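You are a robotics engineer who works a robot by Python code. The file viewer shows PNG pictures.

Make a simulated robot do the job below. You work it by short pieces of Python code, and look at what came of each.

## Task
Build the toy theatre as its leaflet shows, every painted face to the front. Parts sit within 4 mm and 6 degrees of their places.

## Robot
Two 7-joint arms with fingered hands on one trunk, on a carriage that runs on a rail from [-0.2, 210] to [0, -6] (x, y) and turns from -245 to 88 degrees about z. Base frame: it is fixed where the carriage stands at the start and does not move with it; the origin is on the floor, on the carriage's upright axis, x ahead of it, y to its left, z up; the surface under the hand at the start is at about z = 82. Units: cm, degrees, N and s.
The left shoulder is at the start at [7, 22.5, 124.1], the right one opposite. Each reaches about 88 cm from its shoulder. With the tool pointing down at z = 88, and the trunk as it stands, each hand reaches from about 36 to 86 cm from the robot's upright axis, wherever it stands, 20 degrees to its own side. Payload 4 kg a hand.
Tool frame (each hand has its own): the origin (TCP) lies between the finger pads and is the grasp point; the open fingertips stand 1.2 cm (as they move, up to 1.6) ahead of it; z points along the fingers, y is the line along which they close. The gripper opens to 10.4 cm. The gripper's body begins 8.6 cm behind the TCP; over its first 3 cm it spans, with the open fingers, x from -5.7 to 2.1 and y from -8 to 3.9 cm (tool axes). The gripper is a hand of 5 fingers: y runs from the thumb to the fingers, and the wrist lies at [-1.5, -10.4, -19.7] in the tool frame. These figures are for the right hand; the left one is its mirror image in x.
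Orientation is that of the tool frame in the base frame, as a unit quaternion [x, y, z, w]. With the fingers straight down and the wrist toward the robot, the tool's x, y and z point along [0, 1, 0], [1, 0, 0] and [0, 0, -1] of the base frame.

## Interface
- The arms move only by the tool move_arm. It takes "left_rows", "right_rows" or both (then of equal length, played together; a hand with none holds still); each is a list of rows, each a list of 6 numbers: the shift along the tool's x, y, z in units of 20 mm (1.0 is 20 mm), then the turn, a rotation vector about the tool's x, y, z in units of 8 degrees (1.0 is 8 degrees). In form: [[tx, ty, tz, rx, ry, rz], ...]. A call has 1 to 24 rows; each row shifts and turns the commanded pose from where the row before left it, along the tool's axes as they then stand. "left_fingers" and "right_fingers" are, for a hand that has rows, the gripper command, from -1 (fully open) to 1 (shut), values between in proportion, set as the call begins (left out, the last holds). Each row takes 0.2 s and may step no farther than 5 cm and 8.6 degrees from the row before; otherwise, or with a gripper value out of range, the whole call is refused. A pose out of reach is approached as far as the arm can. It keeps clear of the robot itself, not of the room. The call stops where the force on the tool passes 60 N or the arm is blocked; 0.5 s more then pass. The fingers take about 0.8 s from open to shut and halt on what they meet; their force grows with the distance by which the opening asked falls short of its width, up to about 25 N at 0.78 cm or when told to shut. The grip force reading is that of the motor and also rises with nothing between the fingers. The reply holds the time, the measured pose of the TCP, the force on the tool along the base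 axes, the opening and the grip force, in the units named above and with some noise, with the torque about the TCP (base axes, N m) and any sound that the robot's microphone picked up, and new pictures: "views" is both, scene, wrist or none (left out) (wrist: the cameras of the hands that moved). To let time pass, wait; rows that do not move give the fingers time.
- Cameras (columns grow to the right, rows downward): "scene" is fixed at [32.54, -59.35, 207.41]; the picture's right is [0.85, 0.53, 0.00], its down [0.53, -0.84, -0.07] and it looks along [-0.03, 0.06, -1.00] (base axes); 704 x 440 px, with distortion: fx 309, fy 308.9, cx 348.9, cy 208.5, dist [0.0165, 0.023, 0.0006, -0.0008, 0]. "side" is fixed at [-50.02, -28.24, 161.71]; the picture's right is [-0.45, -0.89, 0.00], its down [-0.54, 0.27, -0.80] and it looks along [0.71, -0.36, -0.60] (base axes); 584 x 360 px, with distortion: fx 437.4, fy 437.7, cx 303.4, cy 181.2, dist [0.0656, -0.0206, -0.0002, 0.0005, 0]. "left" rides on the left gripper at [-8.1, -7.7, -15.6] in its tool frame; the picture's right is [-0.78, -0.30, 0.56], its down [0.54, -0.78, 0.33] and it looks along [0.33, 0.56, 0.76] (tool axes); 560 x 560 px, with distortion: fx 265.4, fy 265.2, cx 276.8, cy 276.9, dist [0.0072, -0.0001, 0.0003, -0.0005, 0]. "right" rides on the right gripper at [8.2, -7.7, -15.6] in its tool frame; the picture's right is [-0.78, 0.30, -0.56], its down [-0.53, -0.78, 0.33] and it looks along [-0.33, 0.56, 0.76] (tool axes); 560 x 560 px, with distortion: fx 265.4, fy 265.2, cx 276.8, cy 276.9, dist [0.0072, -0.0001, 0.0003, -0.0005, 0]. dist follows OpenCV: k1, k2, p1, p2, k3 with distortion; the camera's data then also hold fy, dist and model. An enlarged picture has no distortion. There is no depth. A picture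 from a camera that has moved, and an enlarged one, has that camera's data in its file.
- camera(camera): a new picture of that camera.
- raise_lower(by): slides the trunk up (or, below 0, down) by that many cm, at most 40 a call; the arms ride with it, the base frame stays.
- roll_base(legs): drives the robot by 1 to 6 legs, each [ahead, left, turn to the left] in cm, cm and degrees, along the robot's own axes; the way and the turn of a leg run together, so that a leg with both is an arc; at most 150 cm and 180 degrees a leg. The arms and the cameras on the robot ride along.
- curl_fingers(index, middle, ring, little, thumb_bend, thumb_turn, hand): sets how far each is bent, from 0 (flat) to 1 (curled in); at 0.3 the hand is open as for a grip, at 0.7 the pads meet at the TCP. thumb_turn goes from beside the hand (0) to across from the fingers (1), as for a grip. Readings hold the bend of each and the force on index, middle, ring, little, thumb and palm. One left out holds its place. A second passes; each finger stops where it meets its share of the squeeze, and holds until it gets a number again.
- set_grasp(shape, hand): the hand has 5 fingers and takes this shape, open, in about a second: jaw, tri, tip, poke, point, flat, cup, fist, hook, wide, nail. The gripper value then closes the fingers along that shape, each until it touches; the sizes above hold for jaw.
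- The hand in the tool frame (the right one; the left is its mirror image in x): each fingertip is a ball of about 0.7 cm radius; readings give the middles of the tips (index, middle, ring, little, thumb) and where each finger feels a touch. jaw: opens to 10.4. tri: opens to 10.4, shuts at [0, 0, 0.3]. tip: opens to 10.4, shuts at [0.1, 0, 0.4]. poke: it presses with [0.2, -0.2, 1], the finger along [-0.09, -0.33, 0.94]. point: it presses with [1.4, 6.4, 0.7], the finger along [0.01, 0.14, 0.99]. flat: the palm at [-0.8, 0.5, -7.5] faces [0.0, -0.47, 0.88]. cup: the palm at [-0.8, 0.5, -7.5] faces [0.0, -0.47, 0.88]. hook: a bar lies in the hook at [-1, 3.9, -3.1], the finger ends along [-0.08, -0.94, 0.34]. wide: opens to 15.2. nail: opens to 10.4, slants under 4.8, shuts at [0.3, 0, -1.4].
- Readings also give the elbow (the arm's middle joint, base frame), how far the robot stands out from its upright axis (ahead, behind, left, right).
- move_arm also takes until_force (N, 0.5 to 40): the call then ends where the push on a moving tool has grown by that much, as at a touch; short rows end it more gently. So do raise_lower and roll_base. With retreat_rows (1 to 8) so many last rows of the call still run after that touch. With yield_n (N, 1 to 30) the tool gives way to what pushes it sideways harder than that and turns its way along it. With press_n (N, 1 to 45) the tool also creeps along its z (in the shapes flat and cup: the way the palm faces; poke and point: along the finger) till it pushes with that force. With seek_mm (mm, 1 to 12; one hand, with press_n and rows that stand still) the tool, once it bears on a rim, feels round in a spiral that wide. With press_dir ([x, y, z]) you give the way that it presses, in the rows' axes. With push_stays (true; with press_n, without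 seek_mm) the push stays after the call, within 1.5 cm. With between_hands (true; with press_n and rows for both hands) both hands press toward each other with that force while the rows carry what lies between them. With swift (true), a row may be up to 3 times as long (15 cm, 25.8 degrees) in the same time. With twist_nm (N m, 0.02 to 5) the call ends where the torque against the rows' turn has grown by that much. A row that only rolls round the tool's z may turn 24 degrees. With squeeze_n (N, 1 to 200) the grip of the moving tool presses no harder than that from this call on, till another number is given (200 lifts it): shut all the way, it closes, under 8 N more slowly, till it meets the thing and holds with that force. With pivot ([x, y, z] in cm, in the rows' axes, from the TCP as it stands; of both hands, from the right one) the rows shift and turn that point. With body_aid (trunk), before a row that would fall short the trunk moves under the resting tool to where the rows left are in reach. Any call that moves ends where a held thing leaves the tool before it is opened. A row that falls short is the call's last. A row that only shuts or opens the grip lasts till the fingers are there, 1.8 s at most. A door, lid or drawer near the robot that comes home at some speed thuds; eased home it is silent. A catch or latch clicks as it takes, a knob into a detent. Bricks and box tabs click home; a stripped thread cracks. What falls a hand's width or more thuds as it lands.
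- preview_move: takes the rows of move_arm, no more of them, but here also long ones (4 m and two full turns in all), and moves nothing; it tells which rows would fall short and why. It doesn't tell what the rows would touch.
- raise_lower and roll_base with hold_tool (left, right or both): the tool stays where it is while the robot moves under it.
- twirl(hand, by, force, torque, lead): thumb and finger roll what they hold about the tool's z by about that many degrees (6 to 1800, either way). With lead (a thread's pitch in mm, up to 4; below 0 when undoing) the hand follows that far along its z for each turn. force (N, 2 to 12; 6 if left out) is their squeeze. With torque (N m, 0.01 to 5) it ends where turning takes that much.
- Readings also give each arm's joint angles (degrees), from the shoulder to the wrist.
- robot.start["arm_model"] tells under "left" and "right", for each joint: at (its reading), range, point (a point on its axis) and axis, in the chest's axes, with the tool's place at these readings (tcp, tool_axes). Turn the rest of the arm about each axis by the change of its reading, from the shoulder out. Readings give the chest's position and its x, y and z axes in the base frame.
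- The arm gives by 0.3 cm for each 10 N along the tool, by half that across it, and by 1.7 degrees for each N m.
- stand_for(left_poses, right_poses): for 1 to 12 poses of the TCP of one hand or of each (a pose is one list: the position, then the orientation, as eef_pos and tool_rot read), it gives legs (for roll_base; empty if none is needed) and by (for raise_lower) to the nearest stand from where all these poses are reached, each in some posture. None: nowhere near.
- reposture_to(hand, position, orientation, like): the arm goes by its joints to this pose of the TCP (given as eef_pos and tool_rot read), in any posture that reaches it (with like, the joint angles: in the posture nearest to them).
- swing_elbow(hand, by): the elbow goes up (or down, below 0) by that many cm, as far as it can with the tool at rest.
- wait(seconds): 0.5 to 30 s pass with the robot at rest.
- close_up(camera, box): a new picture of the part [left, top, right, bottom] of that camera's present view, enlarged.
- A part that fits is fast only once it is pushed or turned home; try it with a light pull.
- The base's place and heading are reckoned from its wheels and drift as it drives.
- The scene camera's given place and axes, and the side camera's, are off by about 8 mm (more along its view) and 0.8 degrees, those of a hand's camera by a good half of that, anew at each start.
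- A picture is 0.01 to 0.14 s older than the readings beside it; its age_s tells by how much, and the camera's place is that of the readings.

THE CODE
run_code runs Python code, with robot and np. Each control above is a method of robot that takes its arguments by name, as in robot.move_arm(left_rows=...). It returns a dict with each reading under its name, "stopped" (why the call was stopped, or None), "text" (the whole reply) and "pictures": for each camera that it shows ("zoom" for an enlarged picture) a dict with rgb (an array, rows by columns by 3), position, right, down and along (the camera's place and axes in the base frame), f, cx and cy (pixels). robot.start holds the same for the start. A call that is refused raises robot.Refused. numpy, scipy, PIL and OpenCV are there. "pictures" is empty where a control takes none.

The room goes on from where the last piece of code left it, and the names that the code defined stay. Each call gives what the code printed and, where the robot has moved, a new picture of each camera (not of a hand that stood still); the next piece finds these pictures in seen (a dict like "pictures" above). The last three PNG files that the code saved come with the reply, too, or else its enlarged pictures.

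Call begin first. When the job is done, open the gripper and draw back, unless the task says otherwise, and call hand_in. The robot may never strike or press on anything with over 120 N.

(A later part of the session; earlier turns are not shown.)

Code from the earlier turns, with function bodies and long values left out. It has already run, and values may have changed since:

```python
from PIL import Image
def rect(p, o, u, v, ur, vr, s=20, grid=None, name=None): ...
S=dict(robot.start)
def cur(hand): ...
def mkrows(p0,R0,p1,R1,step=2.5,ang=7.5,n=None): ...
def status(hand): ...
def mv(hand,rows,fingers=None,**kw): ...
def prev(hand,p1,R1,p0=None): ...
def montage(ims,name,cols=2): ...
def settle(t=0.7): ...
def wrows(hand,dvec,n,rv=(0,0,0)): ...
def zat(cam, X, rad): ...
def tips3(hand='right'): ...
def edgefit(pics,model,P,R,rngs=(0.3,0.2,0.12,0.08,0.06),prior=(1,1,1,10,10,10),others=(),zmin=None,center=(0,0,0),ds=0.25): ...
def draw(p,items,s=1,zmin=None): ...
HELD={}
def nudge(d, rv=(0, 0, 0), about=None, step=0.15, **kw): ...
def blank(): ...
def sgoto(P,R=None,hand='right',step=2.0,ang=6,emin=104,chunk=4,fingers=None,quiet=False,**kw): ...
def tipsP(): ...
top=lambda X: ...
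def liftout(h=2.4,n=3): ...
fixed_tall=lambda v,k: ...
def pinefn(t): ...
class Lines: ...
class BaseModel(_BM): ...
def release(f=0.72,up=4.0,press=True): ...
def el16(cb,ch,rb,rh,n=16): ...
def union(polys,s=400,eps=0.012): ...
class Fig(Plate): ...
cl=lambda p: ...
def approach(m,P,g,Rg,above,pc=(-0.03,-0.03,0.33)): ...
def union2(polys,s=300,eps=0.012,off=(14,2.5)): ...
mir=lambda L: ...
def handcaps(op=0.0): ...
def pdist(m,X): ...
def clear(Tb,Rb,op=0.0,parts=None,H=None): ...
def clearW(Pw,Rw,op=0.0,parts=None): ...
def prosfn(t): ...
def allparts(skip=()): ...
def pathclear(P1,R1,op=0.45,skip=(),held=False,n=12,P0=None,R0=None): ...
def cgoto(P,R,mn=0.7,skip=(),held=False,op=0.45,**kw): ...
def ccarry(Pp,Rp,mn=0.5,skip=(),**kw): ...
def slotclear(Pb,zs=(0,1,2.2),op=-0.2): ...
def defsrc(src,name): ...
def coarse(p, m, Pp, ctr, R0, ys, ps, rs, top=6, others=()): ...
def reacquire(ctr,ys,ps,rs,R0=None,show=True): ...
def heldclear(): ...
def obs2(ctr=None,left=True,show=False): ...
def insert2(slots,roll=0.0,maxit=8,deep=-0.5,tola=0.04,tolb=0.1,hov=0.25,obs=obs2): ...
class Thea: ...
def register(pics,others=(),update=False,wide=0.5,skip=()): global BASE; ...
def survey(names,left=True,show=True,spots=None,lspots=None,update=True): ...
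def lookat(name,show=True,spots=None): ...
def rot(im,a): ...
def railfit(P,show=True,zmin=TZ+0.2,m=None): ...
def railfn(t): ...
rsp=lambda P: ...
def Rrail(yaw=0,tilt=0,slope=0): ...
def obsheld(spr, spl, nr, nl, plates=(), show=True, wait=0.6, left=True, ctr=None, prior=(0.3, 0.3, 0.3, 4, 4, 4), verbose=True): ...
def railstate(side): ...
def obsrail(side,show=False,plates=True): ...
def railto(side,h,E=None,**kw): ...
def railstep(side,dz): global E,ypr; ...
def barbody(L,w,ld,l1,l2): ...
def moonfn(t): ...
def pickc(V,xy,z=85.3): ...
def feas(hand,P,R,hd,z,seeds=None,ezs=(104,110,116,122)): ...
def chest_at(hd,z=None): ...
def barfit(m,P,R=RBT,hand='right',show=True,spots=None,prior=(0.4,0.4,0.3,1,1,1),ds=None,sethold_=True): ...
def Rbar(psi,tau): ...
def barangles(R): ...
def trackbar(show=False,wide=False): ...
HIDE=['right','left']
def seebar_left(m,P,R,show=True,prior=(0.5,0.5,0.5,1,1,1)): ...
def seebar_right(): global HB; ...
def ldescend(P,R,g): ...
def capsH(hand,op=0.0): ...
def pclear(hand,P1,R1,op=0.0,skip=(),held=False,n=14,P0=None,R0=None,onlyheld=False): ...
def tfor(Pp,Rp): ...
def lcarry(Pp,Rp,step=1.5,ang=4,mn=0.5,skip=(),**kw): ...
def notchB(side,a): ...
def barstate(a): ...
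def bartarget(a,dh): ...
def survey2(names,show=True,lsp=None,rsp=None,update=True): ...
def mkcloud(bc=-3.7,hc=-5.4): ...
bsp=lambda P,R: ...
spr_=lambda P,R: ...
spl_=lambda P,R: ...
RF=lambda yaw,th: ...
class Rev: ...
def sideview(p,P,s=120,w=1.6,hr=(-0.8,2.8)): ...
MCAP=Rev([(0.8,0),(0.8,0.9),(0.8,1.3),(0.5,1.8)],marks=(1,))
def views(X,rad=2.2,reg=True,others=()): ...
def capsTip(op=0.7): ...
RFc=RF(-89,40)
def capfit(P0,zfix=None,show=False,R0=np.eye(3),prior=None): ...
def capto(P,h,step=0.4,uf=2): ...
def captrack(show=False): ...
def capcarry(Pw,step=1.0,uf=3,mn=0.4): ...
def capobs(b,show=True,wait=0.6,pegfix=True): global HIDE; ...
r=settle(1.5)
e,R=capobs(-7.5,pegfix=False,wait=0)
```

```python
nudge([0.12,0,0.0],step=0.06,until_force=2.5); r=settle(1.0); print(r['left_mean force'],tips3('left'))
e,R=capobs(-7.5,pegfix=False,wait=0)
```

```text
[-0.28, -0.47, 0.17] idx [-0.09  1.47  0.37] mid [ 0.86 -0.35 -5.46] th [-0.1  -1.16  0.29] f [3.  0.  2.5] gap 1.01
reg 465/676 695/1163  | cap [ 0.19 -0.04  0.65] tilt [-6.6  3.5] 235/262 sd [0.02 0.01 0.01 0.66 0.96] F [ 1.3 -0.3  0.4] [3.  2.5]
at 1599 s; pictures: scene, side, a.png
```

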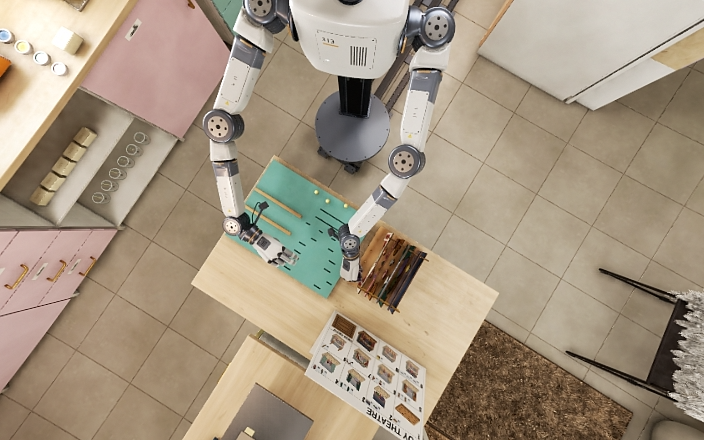

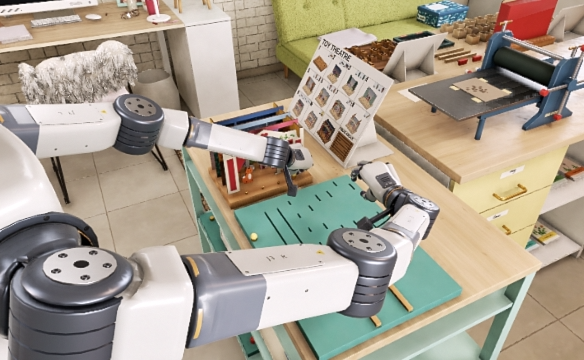

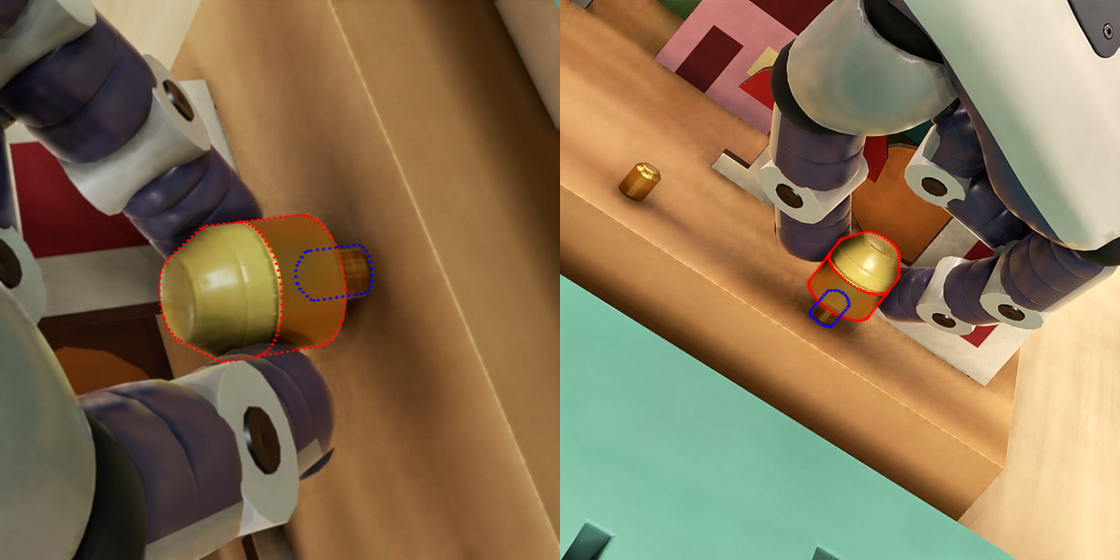

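```python
nudge([0.0,-0.03,-0.25],step=0.05,until_force=2.5); r=settle(1.0); print(r['left_mean force'],tips3('left'),status('left'))
e,R=capobs(-7.5,pegfix=False,wait=0)
```

```text
[0.29, 0.07, 2.03] idx [-0.17  1.26  0.46] mid [ 0.86 -0.35 -5.46] th [ 0.03 -1.21  0.24] f [3.  0.  3.1] gap 1.00 left p=[ 44.03 -72.53  86.39] F=[0.1 0.8 0.9] M=[-0.04  0.03  0.  ] gap=1.00 ff=3.1 q=[  72.    3. -110.   33.   39.  -42.   35.]
reg 466/690 693/1199  | cap [ 0.19 -0.04  0.63] tilt [-3.3  1.4] 236/261 sd [0.02 0.01 0.01 0.63 0.85] F [0.1 0.8 0.9] [3.  3.1]
at 1602 s; pictures: scene, side, a.png
```

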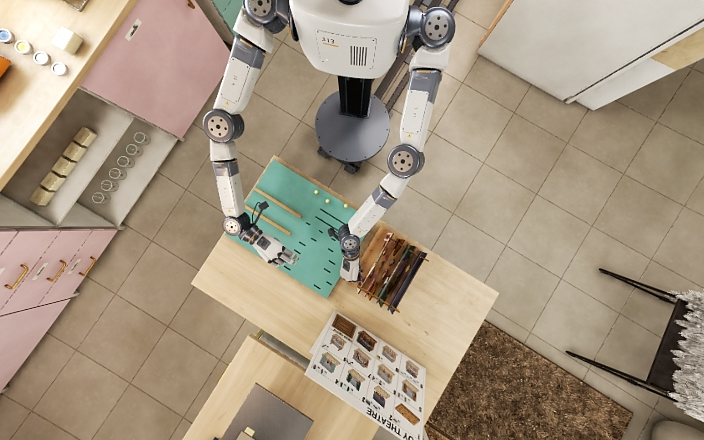

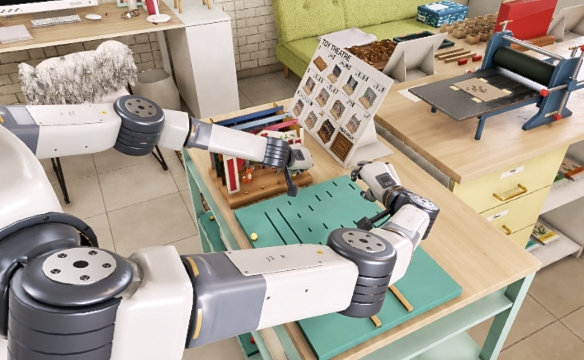

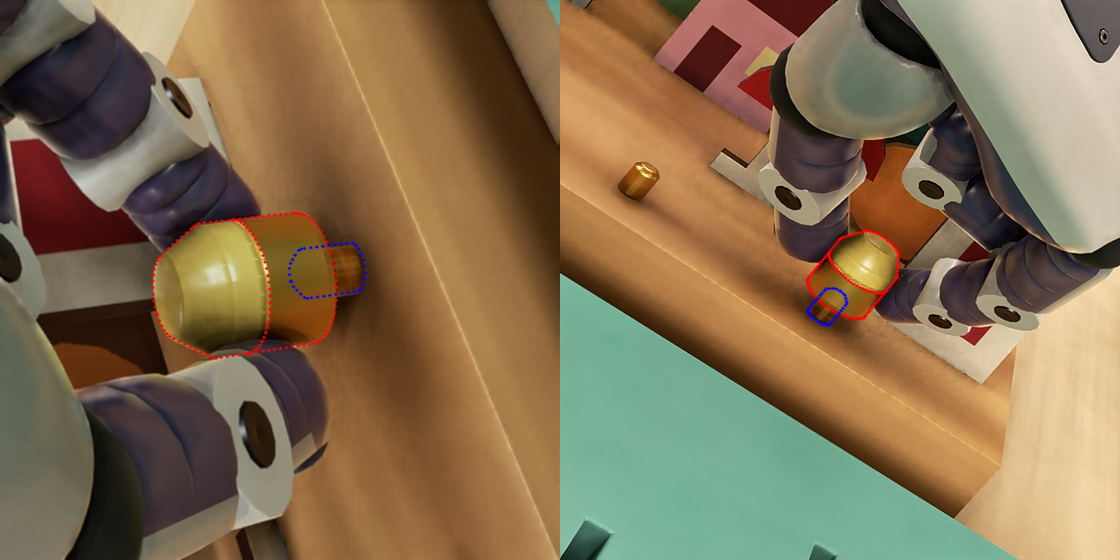

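```python
nudge([-0.05,0,0.6],step=0.1); r=settle(1.0); print(r['left_mean force'],tips3('left'))
e,R=capobs(-7.5,pegfix=True,wait=0)
e,R=capobs(-7.5,pegfix=False,wait=0,show=False)
```

```text
[-0.01, 0.26, -0.23] idx [-0.17  1.26  0.46] mid [ 0.86 -0.35 -5.46] th [ 0.03 -1.21  0.24] f [2.7 0.  2.6] gap 0.98
reg 489/684 769/1219  peg 26/26 (-0.04,0.02) peg 18/26 (-0.01,0.03) | cap [ 0.13 -0.11  1.09] tilt [-5.9  0.5] 244/261 sd [0.02 0.01 0.01 0.62 0.86] F [-0.5 -0.3  0. ] [2.7 2.6]
reg 488/682 774/1221  | cap [ 0.21 -0.11  1.08] tilt [-6.   0.7] 243/261 sd [0.02 0.01 0.01 0.62 0.86] F [-0.5 -0.3  0. ] [2.7 2.6]
at 1604 s; pictures: scene, left, side, a.png
```

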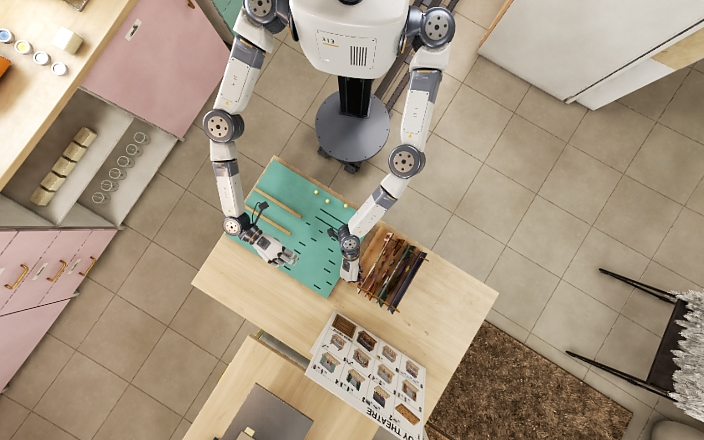

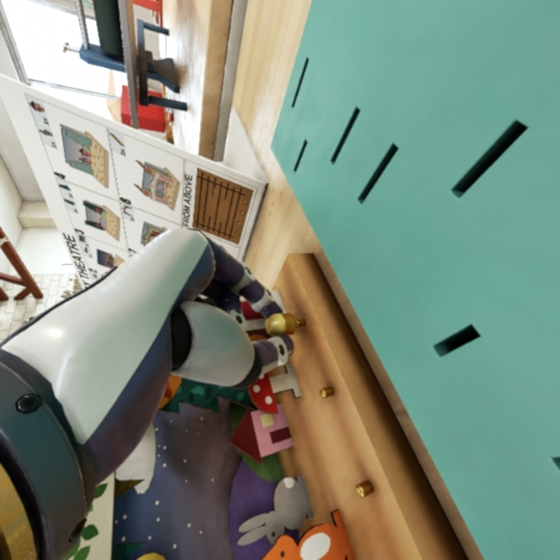

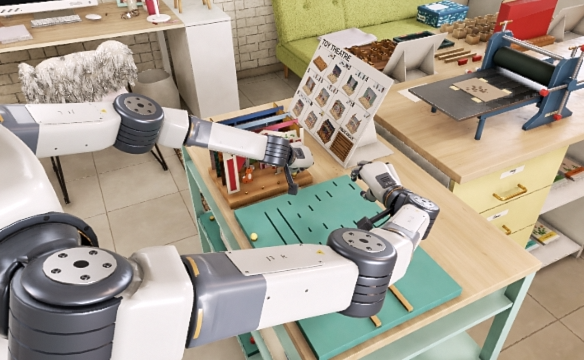

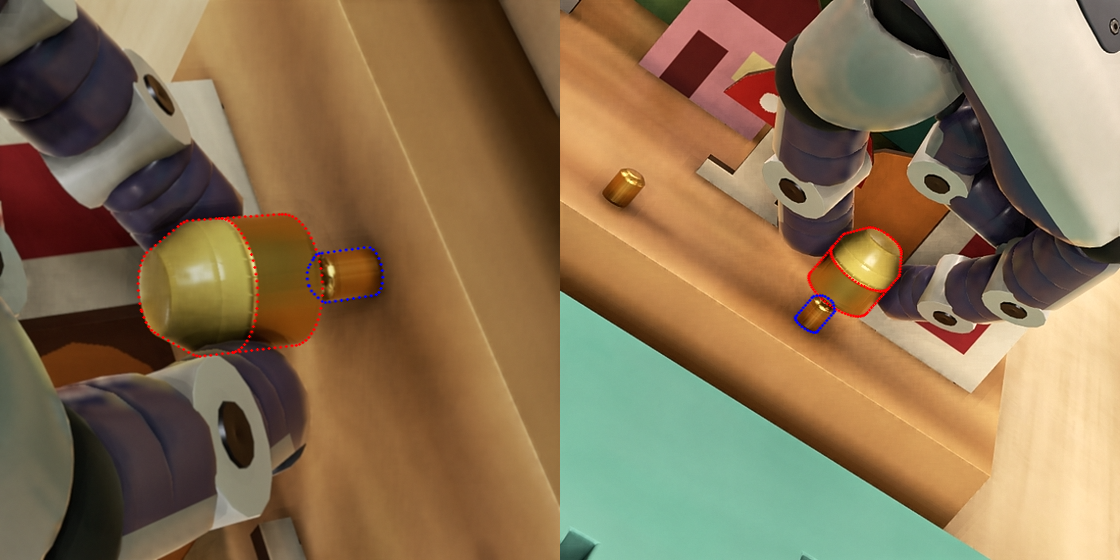

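```python
nudge([-0.13,0.11,-0.1],rv=(0,2.5,0),about=HELD['P'],step=0.1,until_force=2.5)
e,R=capobs(-7.5,show=False)
if np.abs(e[:2]).max()>0.04:
    nudge([-e[0],-e[1],0.95-e[2]],step=0.1); e,R=capobs(-7.5,show=False)
print(tips3('left'))
nudge([-e[0],-e[1],0.55-e[2]],step=0.08,until_force=2.5); r=settle(1.0); print(r['left_mean force'],tips3('left'))
e,R=capobs(-7.5,pegfix=False,wait=0)
```

```text
reg 477/681 810/1230  peg 21/21 (-0.06,0.01) peg 17/22 (0.03,0.02) | cap [-0.03  0.1   0.98] tilt [-3.4  1.1] 236/261 sd [0.02 0.01 0.01 0.62 0.88] F [ 0.1 -1.1  0. ] [3.1 2.9]
reg 480/684 837/1252  peg 21/21 (-0.04,0.01) peg 17/22 (0.04,0.02) | cap [0.02 0.02 0.98] tilt [-3.6  1. ] 233/261 sd [0.03 0.01 0.01 0.69 0.88] F [0.4 0.3 0. ] [3.1 2.9]
idx [-0.17  1.26  0.46] mid [ 0.86 -0.35 -5.46] th [ 0.03 -1.21  0.24] f [3.1 0.  2.9] gap 0.96
[0.44, -0.05, 1.76] idx [-0.17  1.26  0.46] mid [ 0.86 -0.35 -5.46] th [ 0.03 -1.21  0.24] f [3.6 0.  3.5] gap 1.11
reg 463/679 752/1210  | cap [ 0.17 -0.03  0.68] tilt [-7.9  2.6] 241/262 sd [0.02 0.01 0.01 0.65 0.96] F [0.  0.8 2.2] [3.6 3.5]
at 1610 s; pictures: scene, left, side, a.png
```

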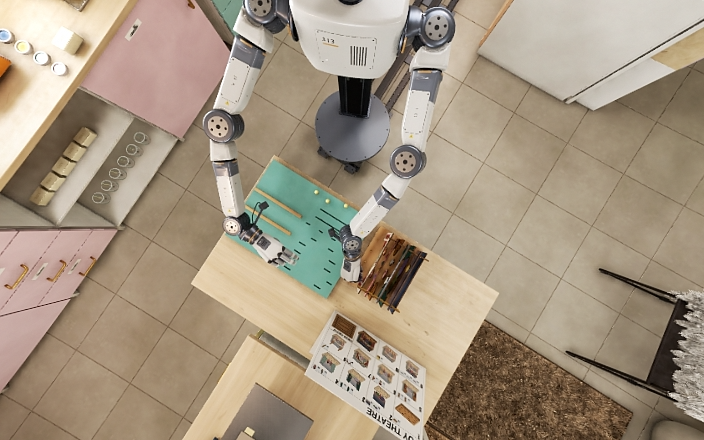

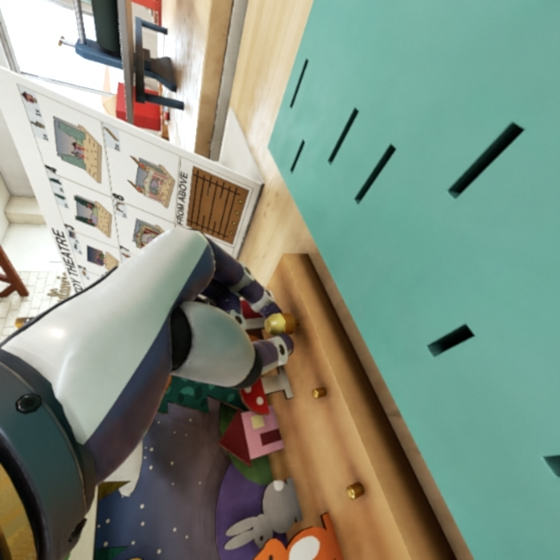

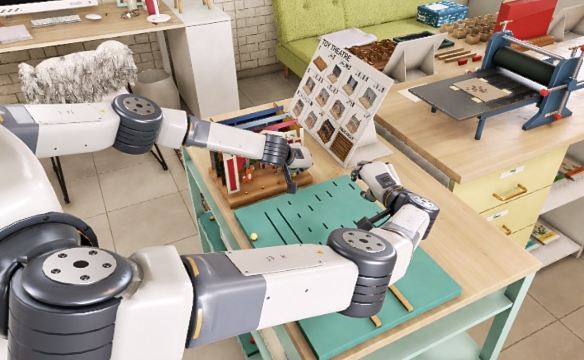

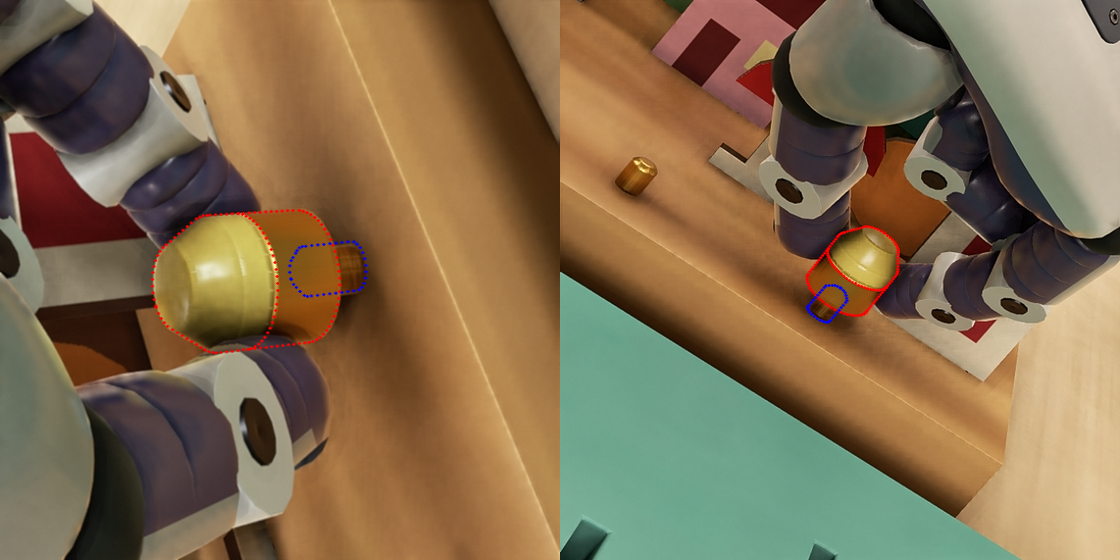

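```python
nudge([0.1,-0.04,0.05],step=0.06)
mv('left',[[0]*6]*4,fingers=1.0,squeeze_n=10); r=settle(1.0); print(r['left_mean force'],tips3('left'))
e,R=capobs(-7.5,pegfix=False,wait=0); print(np.round(tipsP()[[0,4]],2).tolist())
```

```text
[0.16, 0.86, 0.66] idx [-0.07  1.13  0.37] mid [ 0.94 -0.32 -5.61] th [ 0.03 -1.21  0.24] f [4.1 0.  4.5] gap 1.00
reg 480/679 774/1217  | cap [ 0.17 -0.02  0.65] tilt [-6.9  2.2] 236/263 sd [0.02 0.01 0.01 0.67 0.98] F [-0.6  0.1  0.5] [4.1 4.5]
[[0.29, -1.22, 0.8], [0.28, 1.12, 1.04]]
at 1613 s; pictures: scene, side, a.png
```

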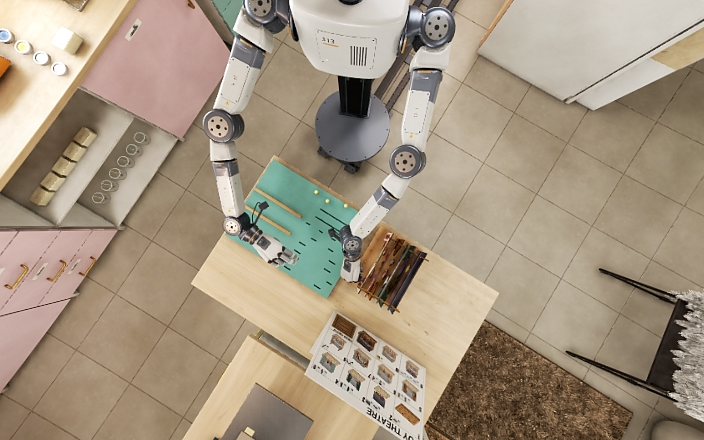

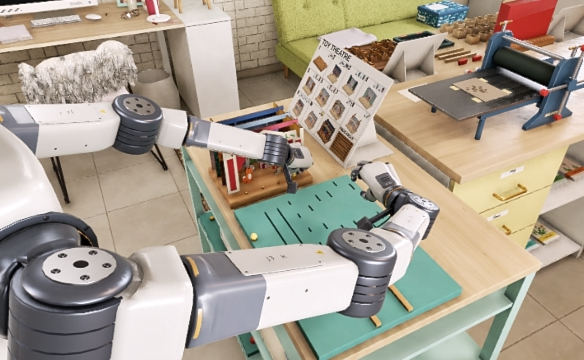

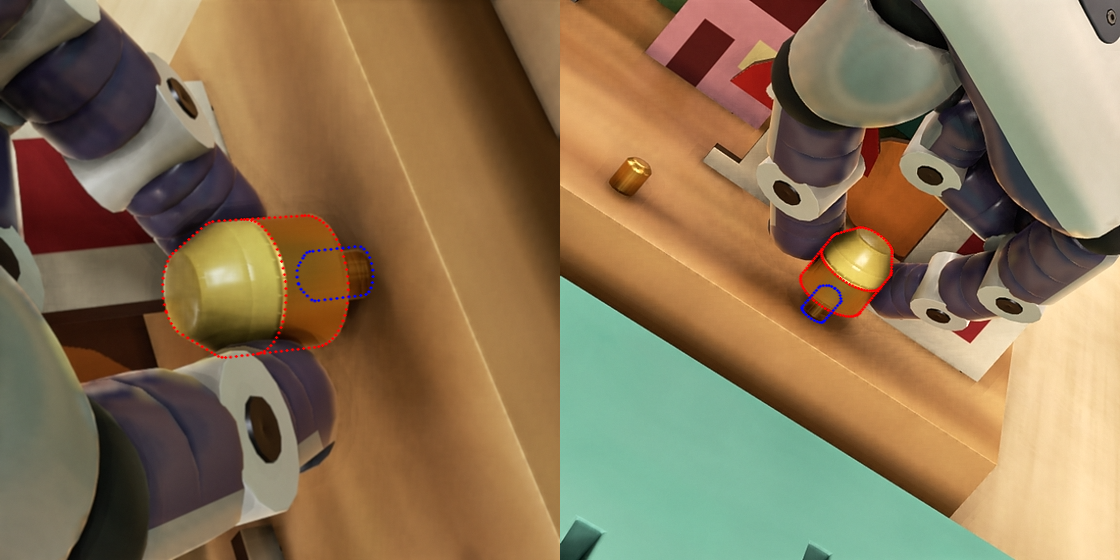

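```python
nudge([0,0,1.4],step=0.15); settle(0.6); P,R=captrack()
p0,R0=cur('left')
sgoto(p0+[-4,2,0.5],R0,hand='left',step=0.8,chunk=8)
sgoto([31,-66,88.5],R0,hand='left',step=1.2,chunk=8); P,R=captrack()
print(prev('left',np.array([31,-66,88.5]),RF(-89,-18))[:40])
sgoto([31,-66,88.5],RF(-89,-18),hand='left',ang=4,chunk=8); settle(0.5); P,R=captrack()
pz=zat('right',P,1.5); montage([pz['rgb'],draw(pz,[(MCAP,P,R,(255,0,0))])],'a.png')
```

```text
cap [ 43.86 -72.81  86.56] tilt [-5.7  6. ] inl 74/74 tips [[0.32, -1.25, 0.72], [0.33, 1.13, 0.91]] [3.6 3.7] [0.09 0.05 0.05 1.11 1.23]
left p=[ 40.14 -70.63  88.21] F=[ 0.2  0.5 -1.2] M=[-0.01  0.05  0.01] gap=1.27 ff=4.5 q=[  76.    8. -108.   51.   35.  -52.   43.] elbow [38.92, -32.86, 118.61] err 0.17 0.3
left p=[ 31.02 -65.85  88.49] F=[-0.5  0.4 -0.6] M=[ 0.   -0.02 -0.03] gap=1.27 ff=4.2 q=[  77.    8. -110.   70.   31.  -67.   55.] elbow [38.76, -32.85, 119.51] err 0.15 0.3
cap [ 30.61 -65.94  87.47] tilt [-5.   5.4] inl 90/90 tips [[0.36, -1.27, 0.71], [0.37, 1.11, 0.89]] [3.5 3.6] [0.09 0.05 0.05 1.02 1.17]
every row is in reach
left fingertips at
left p=[ 30.93 -65.9   88.49] F=[-0.2  0.  -0.3] M=[-0.02  0.    0.02] gap=1.27 ff=4.3 q=[ 70.  25. -93.  65.  81. -32.  24.] elbow [46.63, -26.16, 116.82] err 0.12 0.6
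cap [ 29.83 -66.12  88.04] tilt [42.3  6.2] inl 91/91 tips [[0.28, -1.24, 0.78], [0.3, 1.14, 0.95]] [3.5 3.6] [0.01 0.05 0.1  1.5  1.25]
at 1624 s; pictures: scene, left, side, a.png
```

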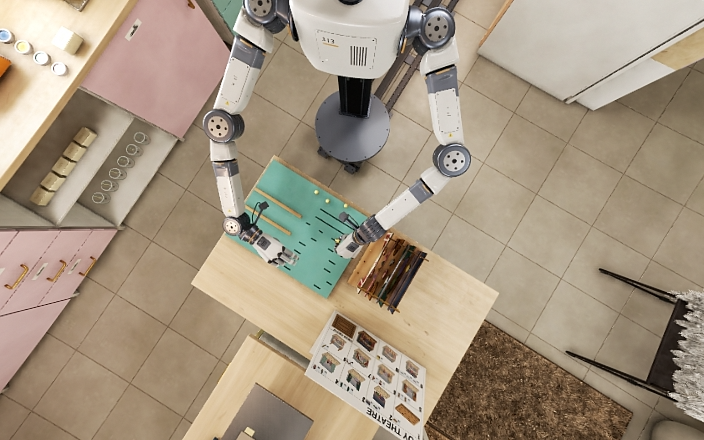

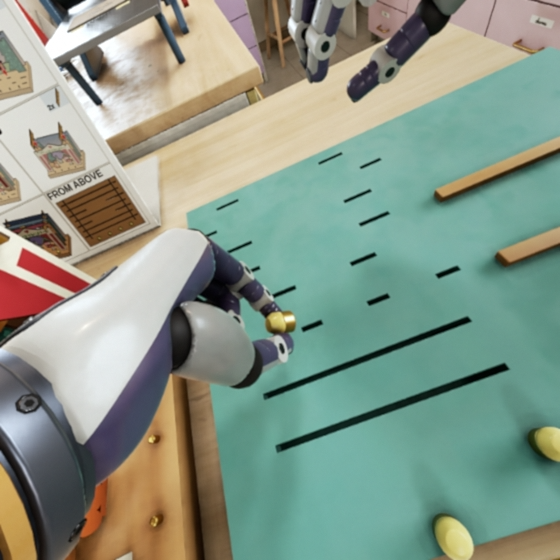

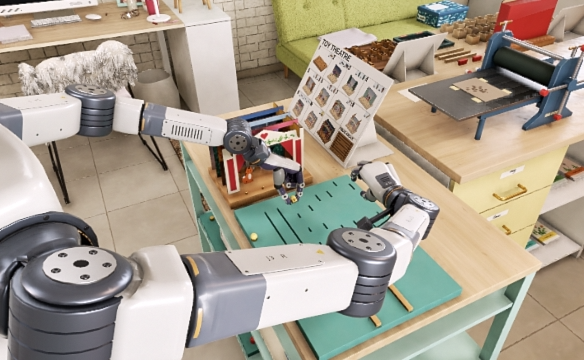

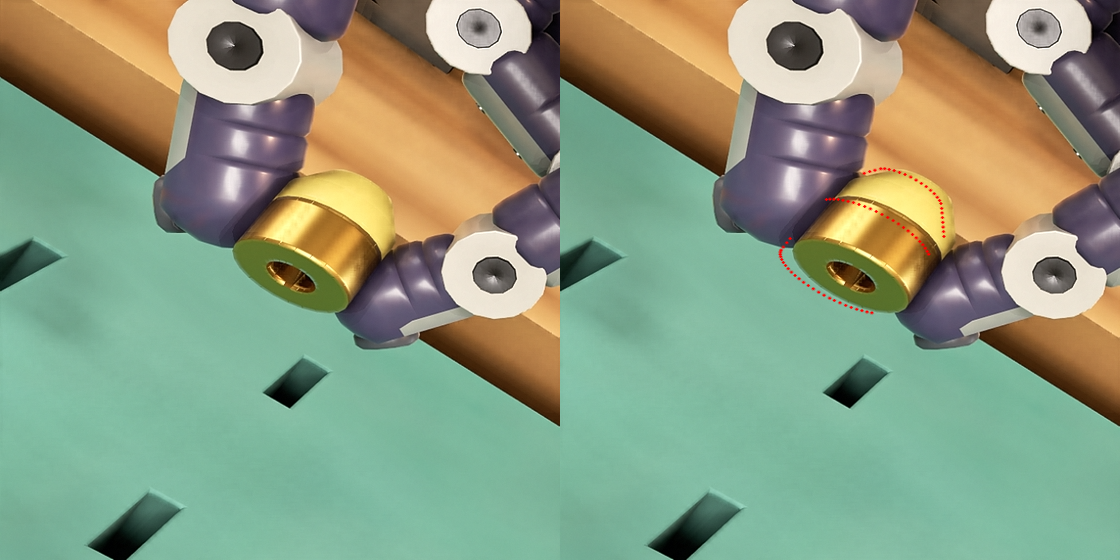

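```python
H0=HIDE; HIDE=[]
best=None
for d in ([0,0,0],[0,-.2,0],[0,-.15,.1],[0,-.2,-.1]):
    o=edgefit([pz],Rev([(0.8,0),(0.8,0.9),(0.8,1.3),(0.5,1.8)],marks=(0,1)),P+d,R,rngs=(0.2,0.12,0.08,0.05,0.04),prior=(0.1,0.3,0.3,8,8,8),center=(0,0,0.9))
    if best is None or o[2]['inl']>best[2]['inl']: best=o
HIDE=H0
P2,R2,info=best; print(P2,info)
im=rect(pz,P2,R2[:,1],R2[:,0],(-1,1),(-1,1),s=400,grid=0.2)
Image.fromarray(im).save('a.png')
```

```text
[ 29.8  -66.22  88.21] {'n': 162, 'ntot': 162, 'inl': 161, 'rms': 0.007, 'sd': array([0.09, 0.01, 0.04, 4.31, 0.7 , 3.62])}
at 1624 s; pictures: a.png
```

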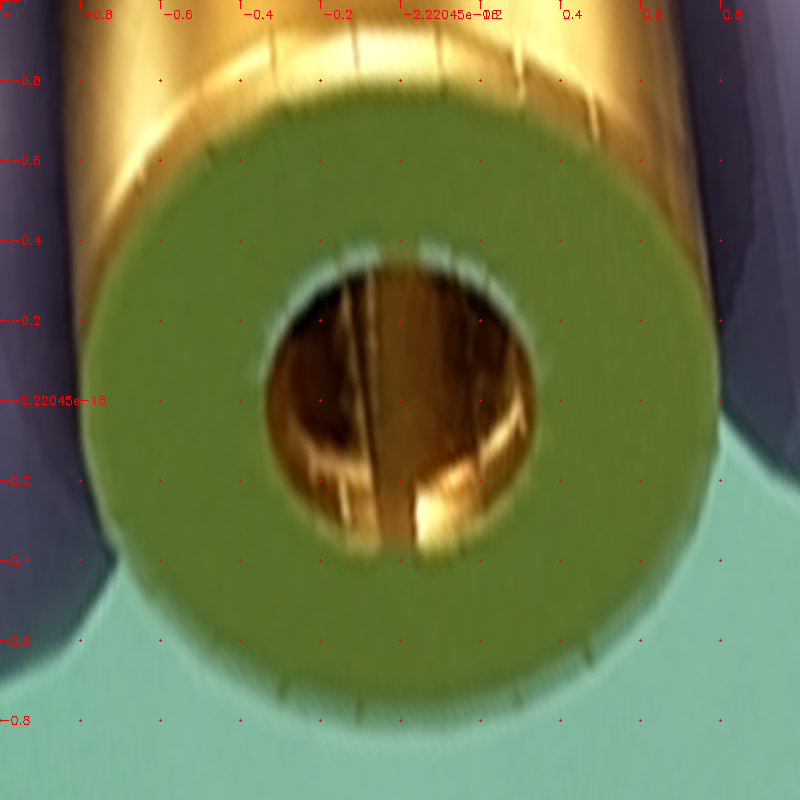

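```python
Rs=RF(-89,32)
sgoto([31,-66,88.5],Rs,hand='left',ang=4,chunk=8); settle(0.5); P,R=captrack()
p0,_=cur('left'); sgoto(p0+np.array([36.0,-57.5,86.2])-P,Rs,hand='left',step=1.2,chunk=8); settle(0.5); P,R=captrack()
mv('left',wrows('left',[0,0,84.75-P[2]],5),until_force=2)
r=mv('left',wrows('left',[0,0,-0.6],8),until_force=1.6); settle(0.6); P,R=captrack(True); print(S['left_touch'],status('left'))
```

```text
left p=[ 31.   -66.1   88.51] F=[-0.5  0.7  0.2] M=[-0.04 -0.03 -0.02] gap=1.14 ff=4.7 q=[  78.    8. -112.   70.   33.  -65.   56.] elbow [38.96, -32.93, 119.97] err 0.10 0.5
cap [ 30.59 -66.15  87.45] tilt [-3.8  5.9] inl 91/91 tips [[0.36, -1.25, 0.7], [0.5, 0.99, 0.95]] [3.  3.4] [0.09 0.05 0.06 0.98 1.2 ]
left p=[ 36.47 -57.34  87.33] F=[ 0.7  0.  -0.5] M=[-0.01 -0.01 -0.03] gap=1.03 ff=4.9 q=[  79.   24. -115.   91.   26.  -67.   64.] elbow [46.8, -27.49, 120.71] err 0.15 0.3
cap [ 36.15 -57.55  86.2 ] tilt [-4.   4.1] inl 83/83 tips [[0.43, -1.17, 0.61], [0.52, 1.09, 0.93]] [2.9 3.1] [0.11 0.06 0.08 1.14 1.25]
STOPPED: stopped in row 8 (left hand): the force on the tool changed by as much as was asked; the commanded pose now lies on the row's line, as far along as the tool got
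cap [ 35.99 -57.49  84.45] tilt [-3.   4.9] inl 89/89 tips [[0.52, -1.22, 0.55], [0.59, 1.0, 0.9]] [3.7 3.7] [0.09 0.05 0.06 1.07 1.26]
[[-0.15, 0.81, 0.32], None, None, None, [-0.24, -0.57, 0.08]] left p=[ 36.46 -57.56  85.4 ] F=[-0.4  0.  -0.1] M=[-0.02 -0.02 -0.01] gap=1.02 ff=4.1 q=[  77.   23. -115.   88.   24.  -66.   64.]
at 1636 s; pictures: scene, left, side, a.png
```

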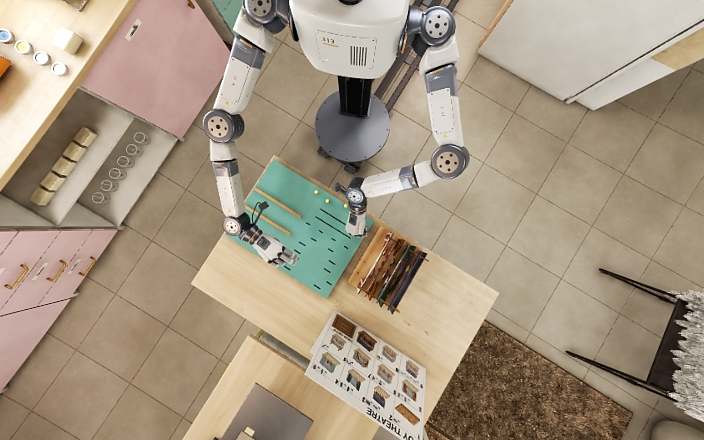

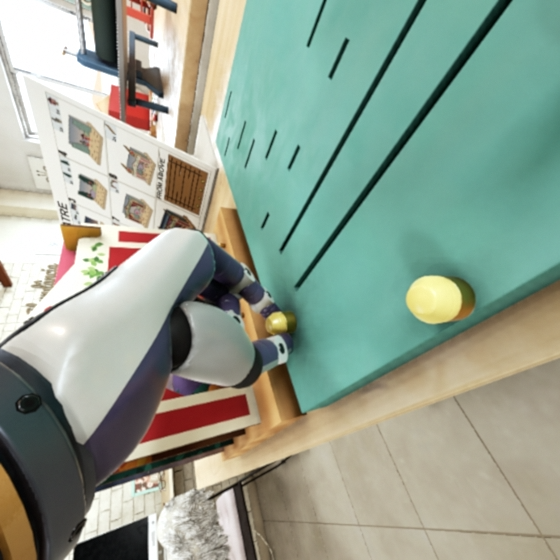

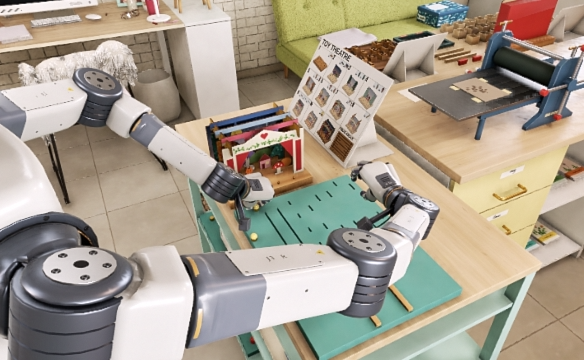

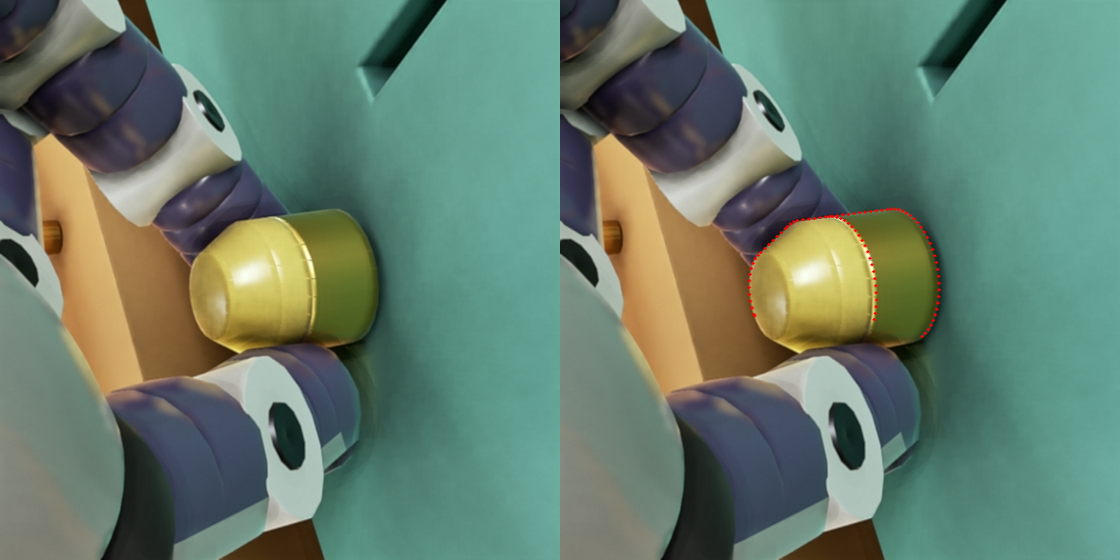

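```python
mv('left',[[0]*6]*5,fingers=0.45); mv('left',wrows('left',[0,0,0.8],3)); settle(1.0)
FREE=(1,1,1,0.2,0.2,0.01)
P=capfit([36.0,-57.5,84.33],None,prior=FREE)
def capset(P,dx=-0.1,h=0.93,step=0.3):
    t=np.array(S['left_fingertips']); c=(t[0]+t[4])/2; c[1]-=0.15
    rows=mkrows(HELD['Pt'],HELD['Rt'],P+[dx,0,h]-RFc@c,RFc,step,2); r=mv('left',rows,until_force=2); settle(0.6); return r
capset(P,h=1.5); P=capfit(P,None,prior=FREE)
capset(P); P=capfit(P,None,prior=FREE,show=True); print(tips3('left'))
```

```text
cap [ 35.89 -57.29  84.33] inl 128/130 tips [[0.66, -2.3, 1.62], [0.55, 2.12, 1.76]]
cap [ 35.89 -57.41  84.32] inl 129/129 tips [[-0.13, -2.39, 1.51], [-0.25, 2.02, 1.65]]
cap [ 36.02 -57.32  84.27] inl 131/131 tips [[0.02, -2.31, 0.85], [-0.13, 2.11, 0.98]]
idx [0.  2.2 0.4] mid [ 0.78 -0.39 -4.73] th [ 0.04 -2.22  0.26] f [0. 0. 0.] gap 3.00
at 1643 s; pictures: scene, left, side, a.png
```

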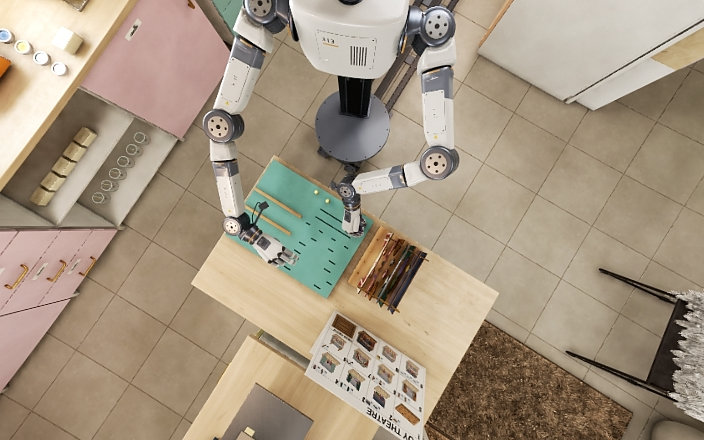

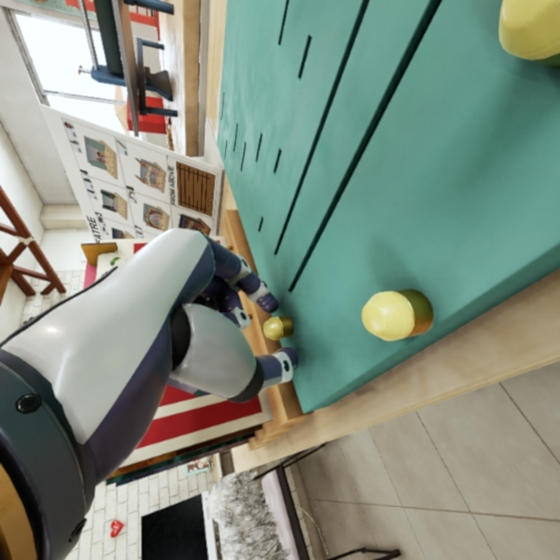

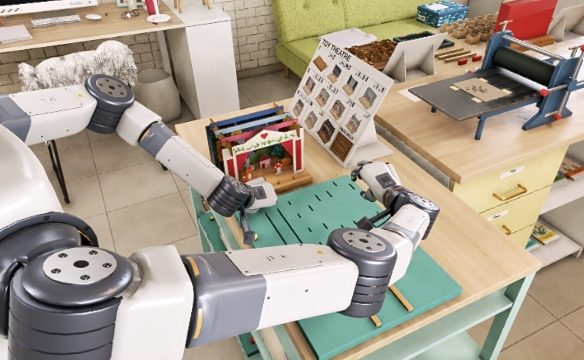

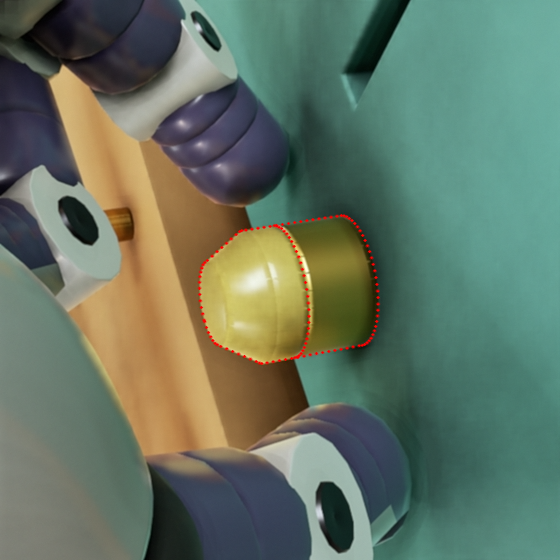

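```python
def contacts():
    Pt,Rt=cur('left'); t=np.array(S['left_fingertips']); out=[]
    for i in (0,4):
        c=S['left_touch'][i]; out.append(None if c is None else np.round(Rt@(np.array(c)-t[i]),2).tolist())
    return out
mv('left',wrows('left',[-0.05,0,0.08],1))
mv('left',[[0]*6]*6,fingers=1.0,squeeze_n=5); settle(0.5); print(tips3('left'),contacts())
mv('left',[[0]*6]*3,fingers=1.0,squeeze_n=10)
for i in range(3): settle(0.5); print(tips3('left'),contacts())
P,R=captrack()
mv('left',wrows('left',[0,0,1.2],5),until_force=4); settle(0.6); P,R=captrack(True); print(contacts())
```

```text
idx [-0.1   1.29  0.39] mid [ 0.78 -0.24 -5.7 ] th [-0.08 -1.48  0.33] f [4.8 0.  5. ] gap 1.10 [[0.12, 0.44, -0.09], [-0.02, -0.66, 0.02]]
idx [-0.08  1.21  0.35] mid [ 0.81 -0.12 -5.79] th [ 0.01 -1.36  0.16] f [9.4 0.  9.4] gap 1.26 [[0.14, 0.48, -0.02], [0.01, -0.59, -0.14]]
idx [-0.08  1.21  0.35] mid [ 0.81 -0.12 -5.79] th [ 0.01 -1.36  0.16] f [9.4 0.  9.5] gap 1.26 [[0.13, 0.39, 0.03], [0.13, -0.59, -0.11]]
idx [-0.08  1.21  0.35] mid [ 0.81 -0.12 -5.79] th [ 0.01 -1.36  0.16] f [9.4 0.1 9.4] gap 1.26 [[0.07, 0.45, 0.07], [0.11, -0.49, -0.06]]
cap [ 35.95 -57.28  84.35] tilt [-0.3 -0.7] inl 64/64 tips [[-0.18, -1.42, 0.94], [-0.28, 1.15, 1.11]] [9.4 9.4] [0.12 0.06 0.05 1.32 1.41]
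cap [ 36.05 -57.27  85.58] tilt [-1.2 -1. ] inl 53/56 tips [[-0.23, -1.39, 0.97], [-0.34, 1.18, 1.13]] [9.4 9.4] [0.15 0.08 0.07 1.55 1.79]
[[0.05, 0.35, -0.0], [0.09, -0.53, -0.12]]
at 1651 s; pictures: scene, left, side, a.png
```

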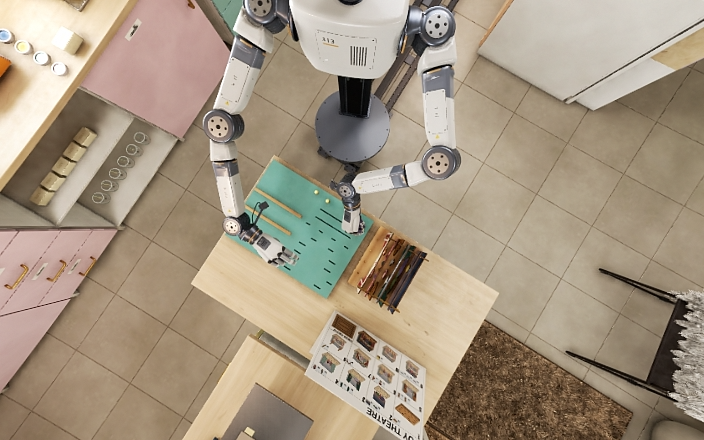

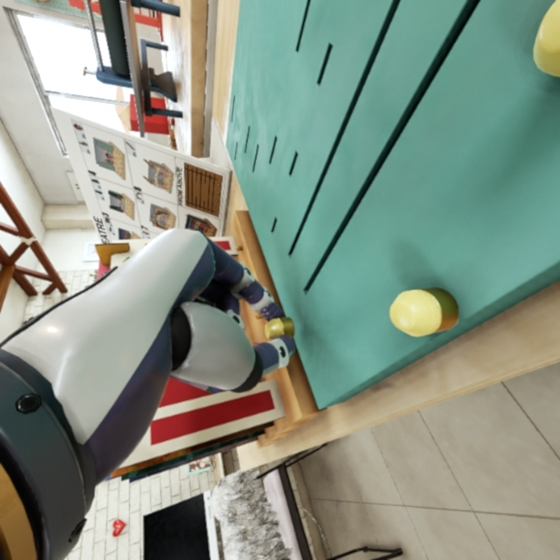

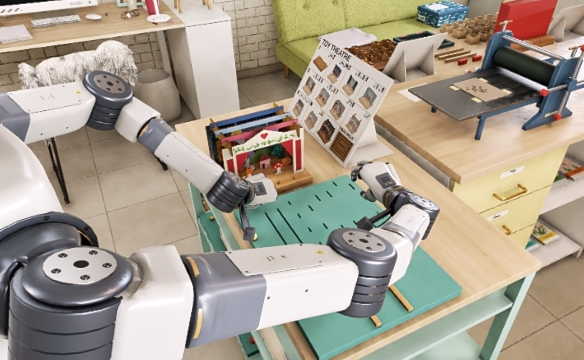

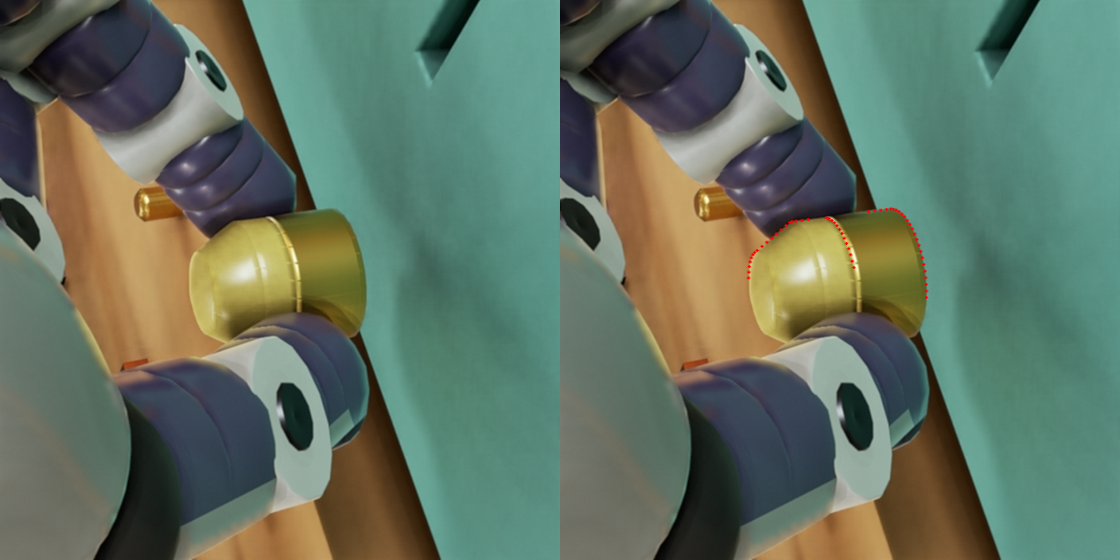

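```python
mv('left',wrows('left',[0,0,-1.22],6),until_force=2); mv('left',[[0]*6]*5,fingers=0.5); settle(0.6)
P=capfit([36.0,-57.3,84.33],None,prior=FREE)
def capgrip(P):
    for k in range(3):
        capset(P,dx=0.07,h=0.95); P=capfit(P,None,prior=FREE); t=tipsP()[[0,4]].mean(0)
        if abs(t[0]-0.07)<0.07 and abs(t[2]-0.95)<0.1: break
    mv('left',[[0]*6]*6,fingers=1.0,squeeze_n=5); settle(0.5); print(tips3('left'),contacts())
    mv('left',[[0]*6]*3,fingers=1.0,squeeze_n=10)
    for i in range(2): settle(0.5); print(tips3('left'),contacts())
    return captrack()
P,R=capgrip(P); blank()
```

```text
cap [ 36.07 -57.28  84.22] inl 110/110 tips [[-0.11, -2.26, 0.84], [-0.17, 1.9, 0.91]]
cap [ 36.14 -57.45  84.42] inl 130/131 tips [[0.05, -2.15, 0.95], [-0.01, 2.01, 1.01]]
idx [-0.08  1.08  0.37] mid [ 0.82 -0.3  -5.56] th [ 0.02 -1.46  0.32] f [4.6 0.1 4.8] gap 1.00 [[-0.02, 0.43, 0.07], [-0.14, -0.6, -0.04]]
idx [-0.23  1.08  0.4 ] mid [ 0.9  -0.21 -5.82] th [ 0.   -1.38  0.25] f [10.2  0.  10. ] gap 1.02 [[-0.1, 0.32, -0.05], [-0.09, -0.54, -0.03]]
idx [-0.23  1.08  0.4 ] mid [ 0.9  -0.21 -5.82] th [ 0.   -1.38  0.25] f [10.3  0.   9.9] gap 1.02 [[-0.05, 0.43, -0.02], [-0.09, -0.5, 0.04]]
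cap [ 36.26 -57.38  84.38] tilt [-5.  -0.4] inl 56/56 tips [[-0.12, -1.26, 0.89], [-0.07, 1.2, 1.13]] [10.3  9.9] [0.13 0.07 0.05 1.83 1.25]
at 1660 s; pictures: scene, left, side, a.png
```

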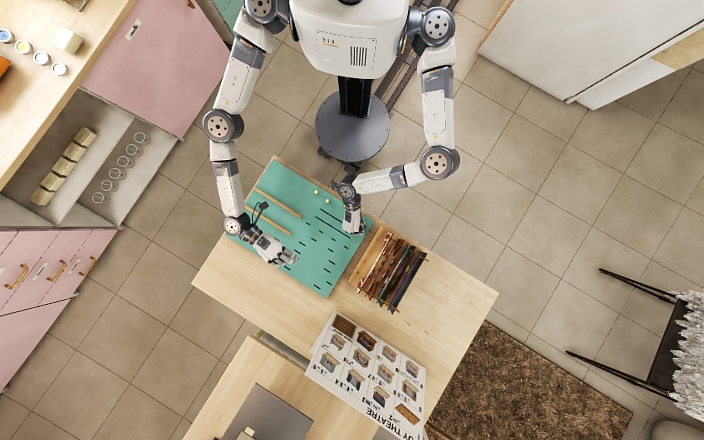

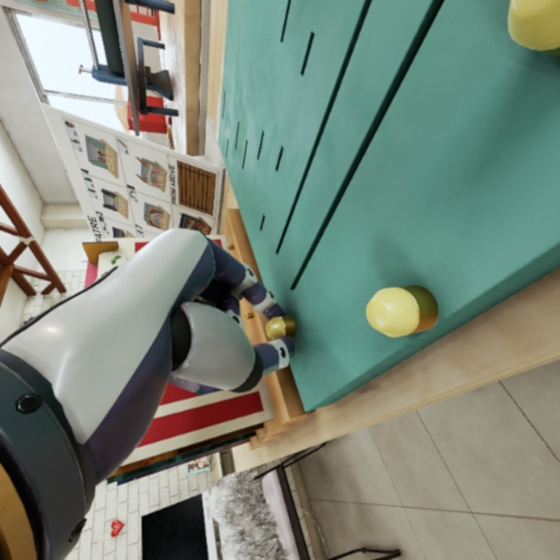

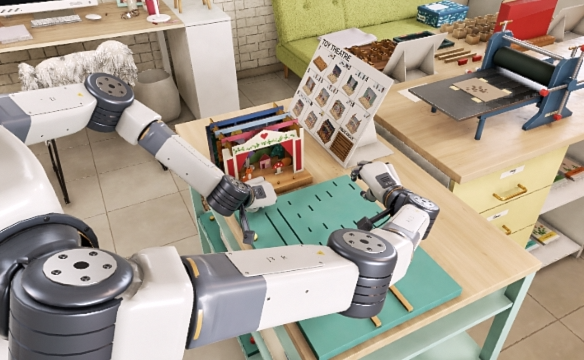

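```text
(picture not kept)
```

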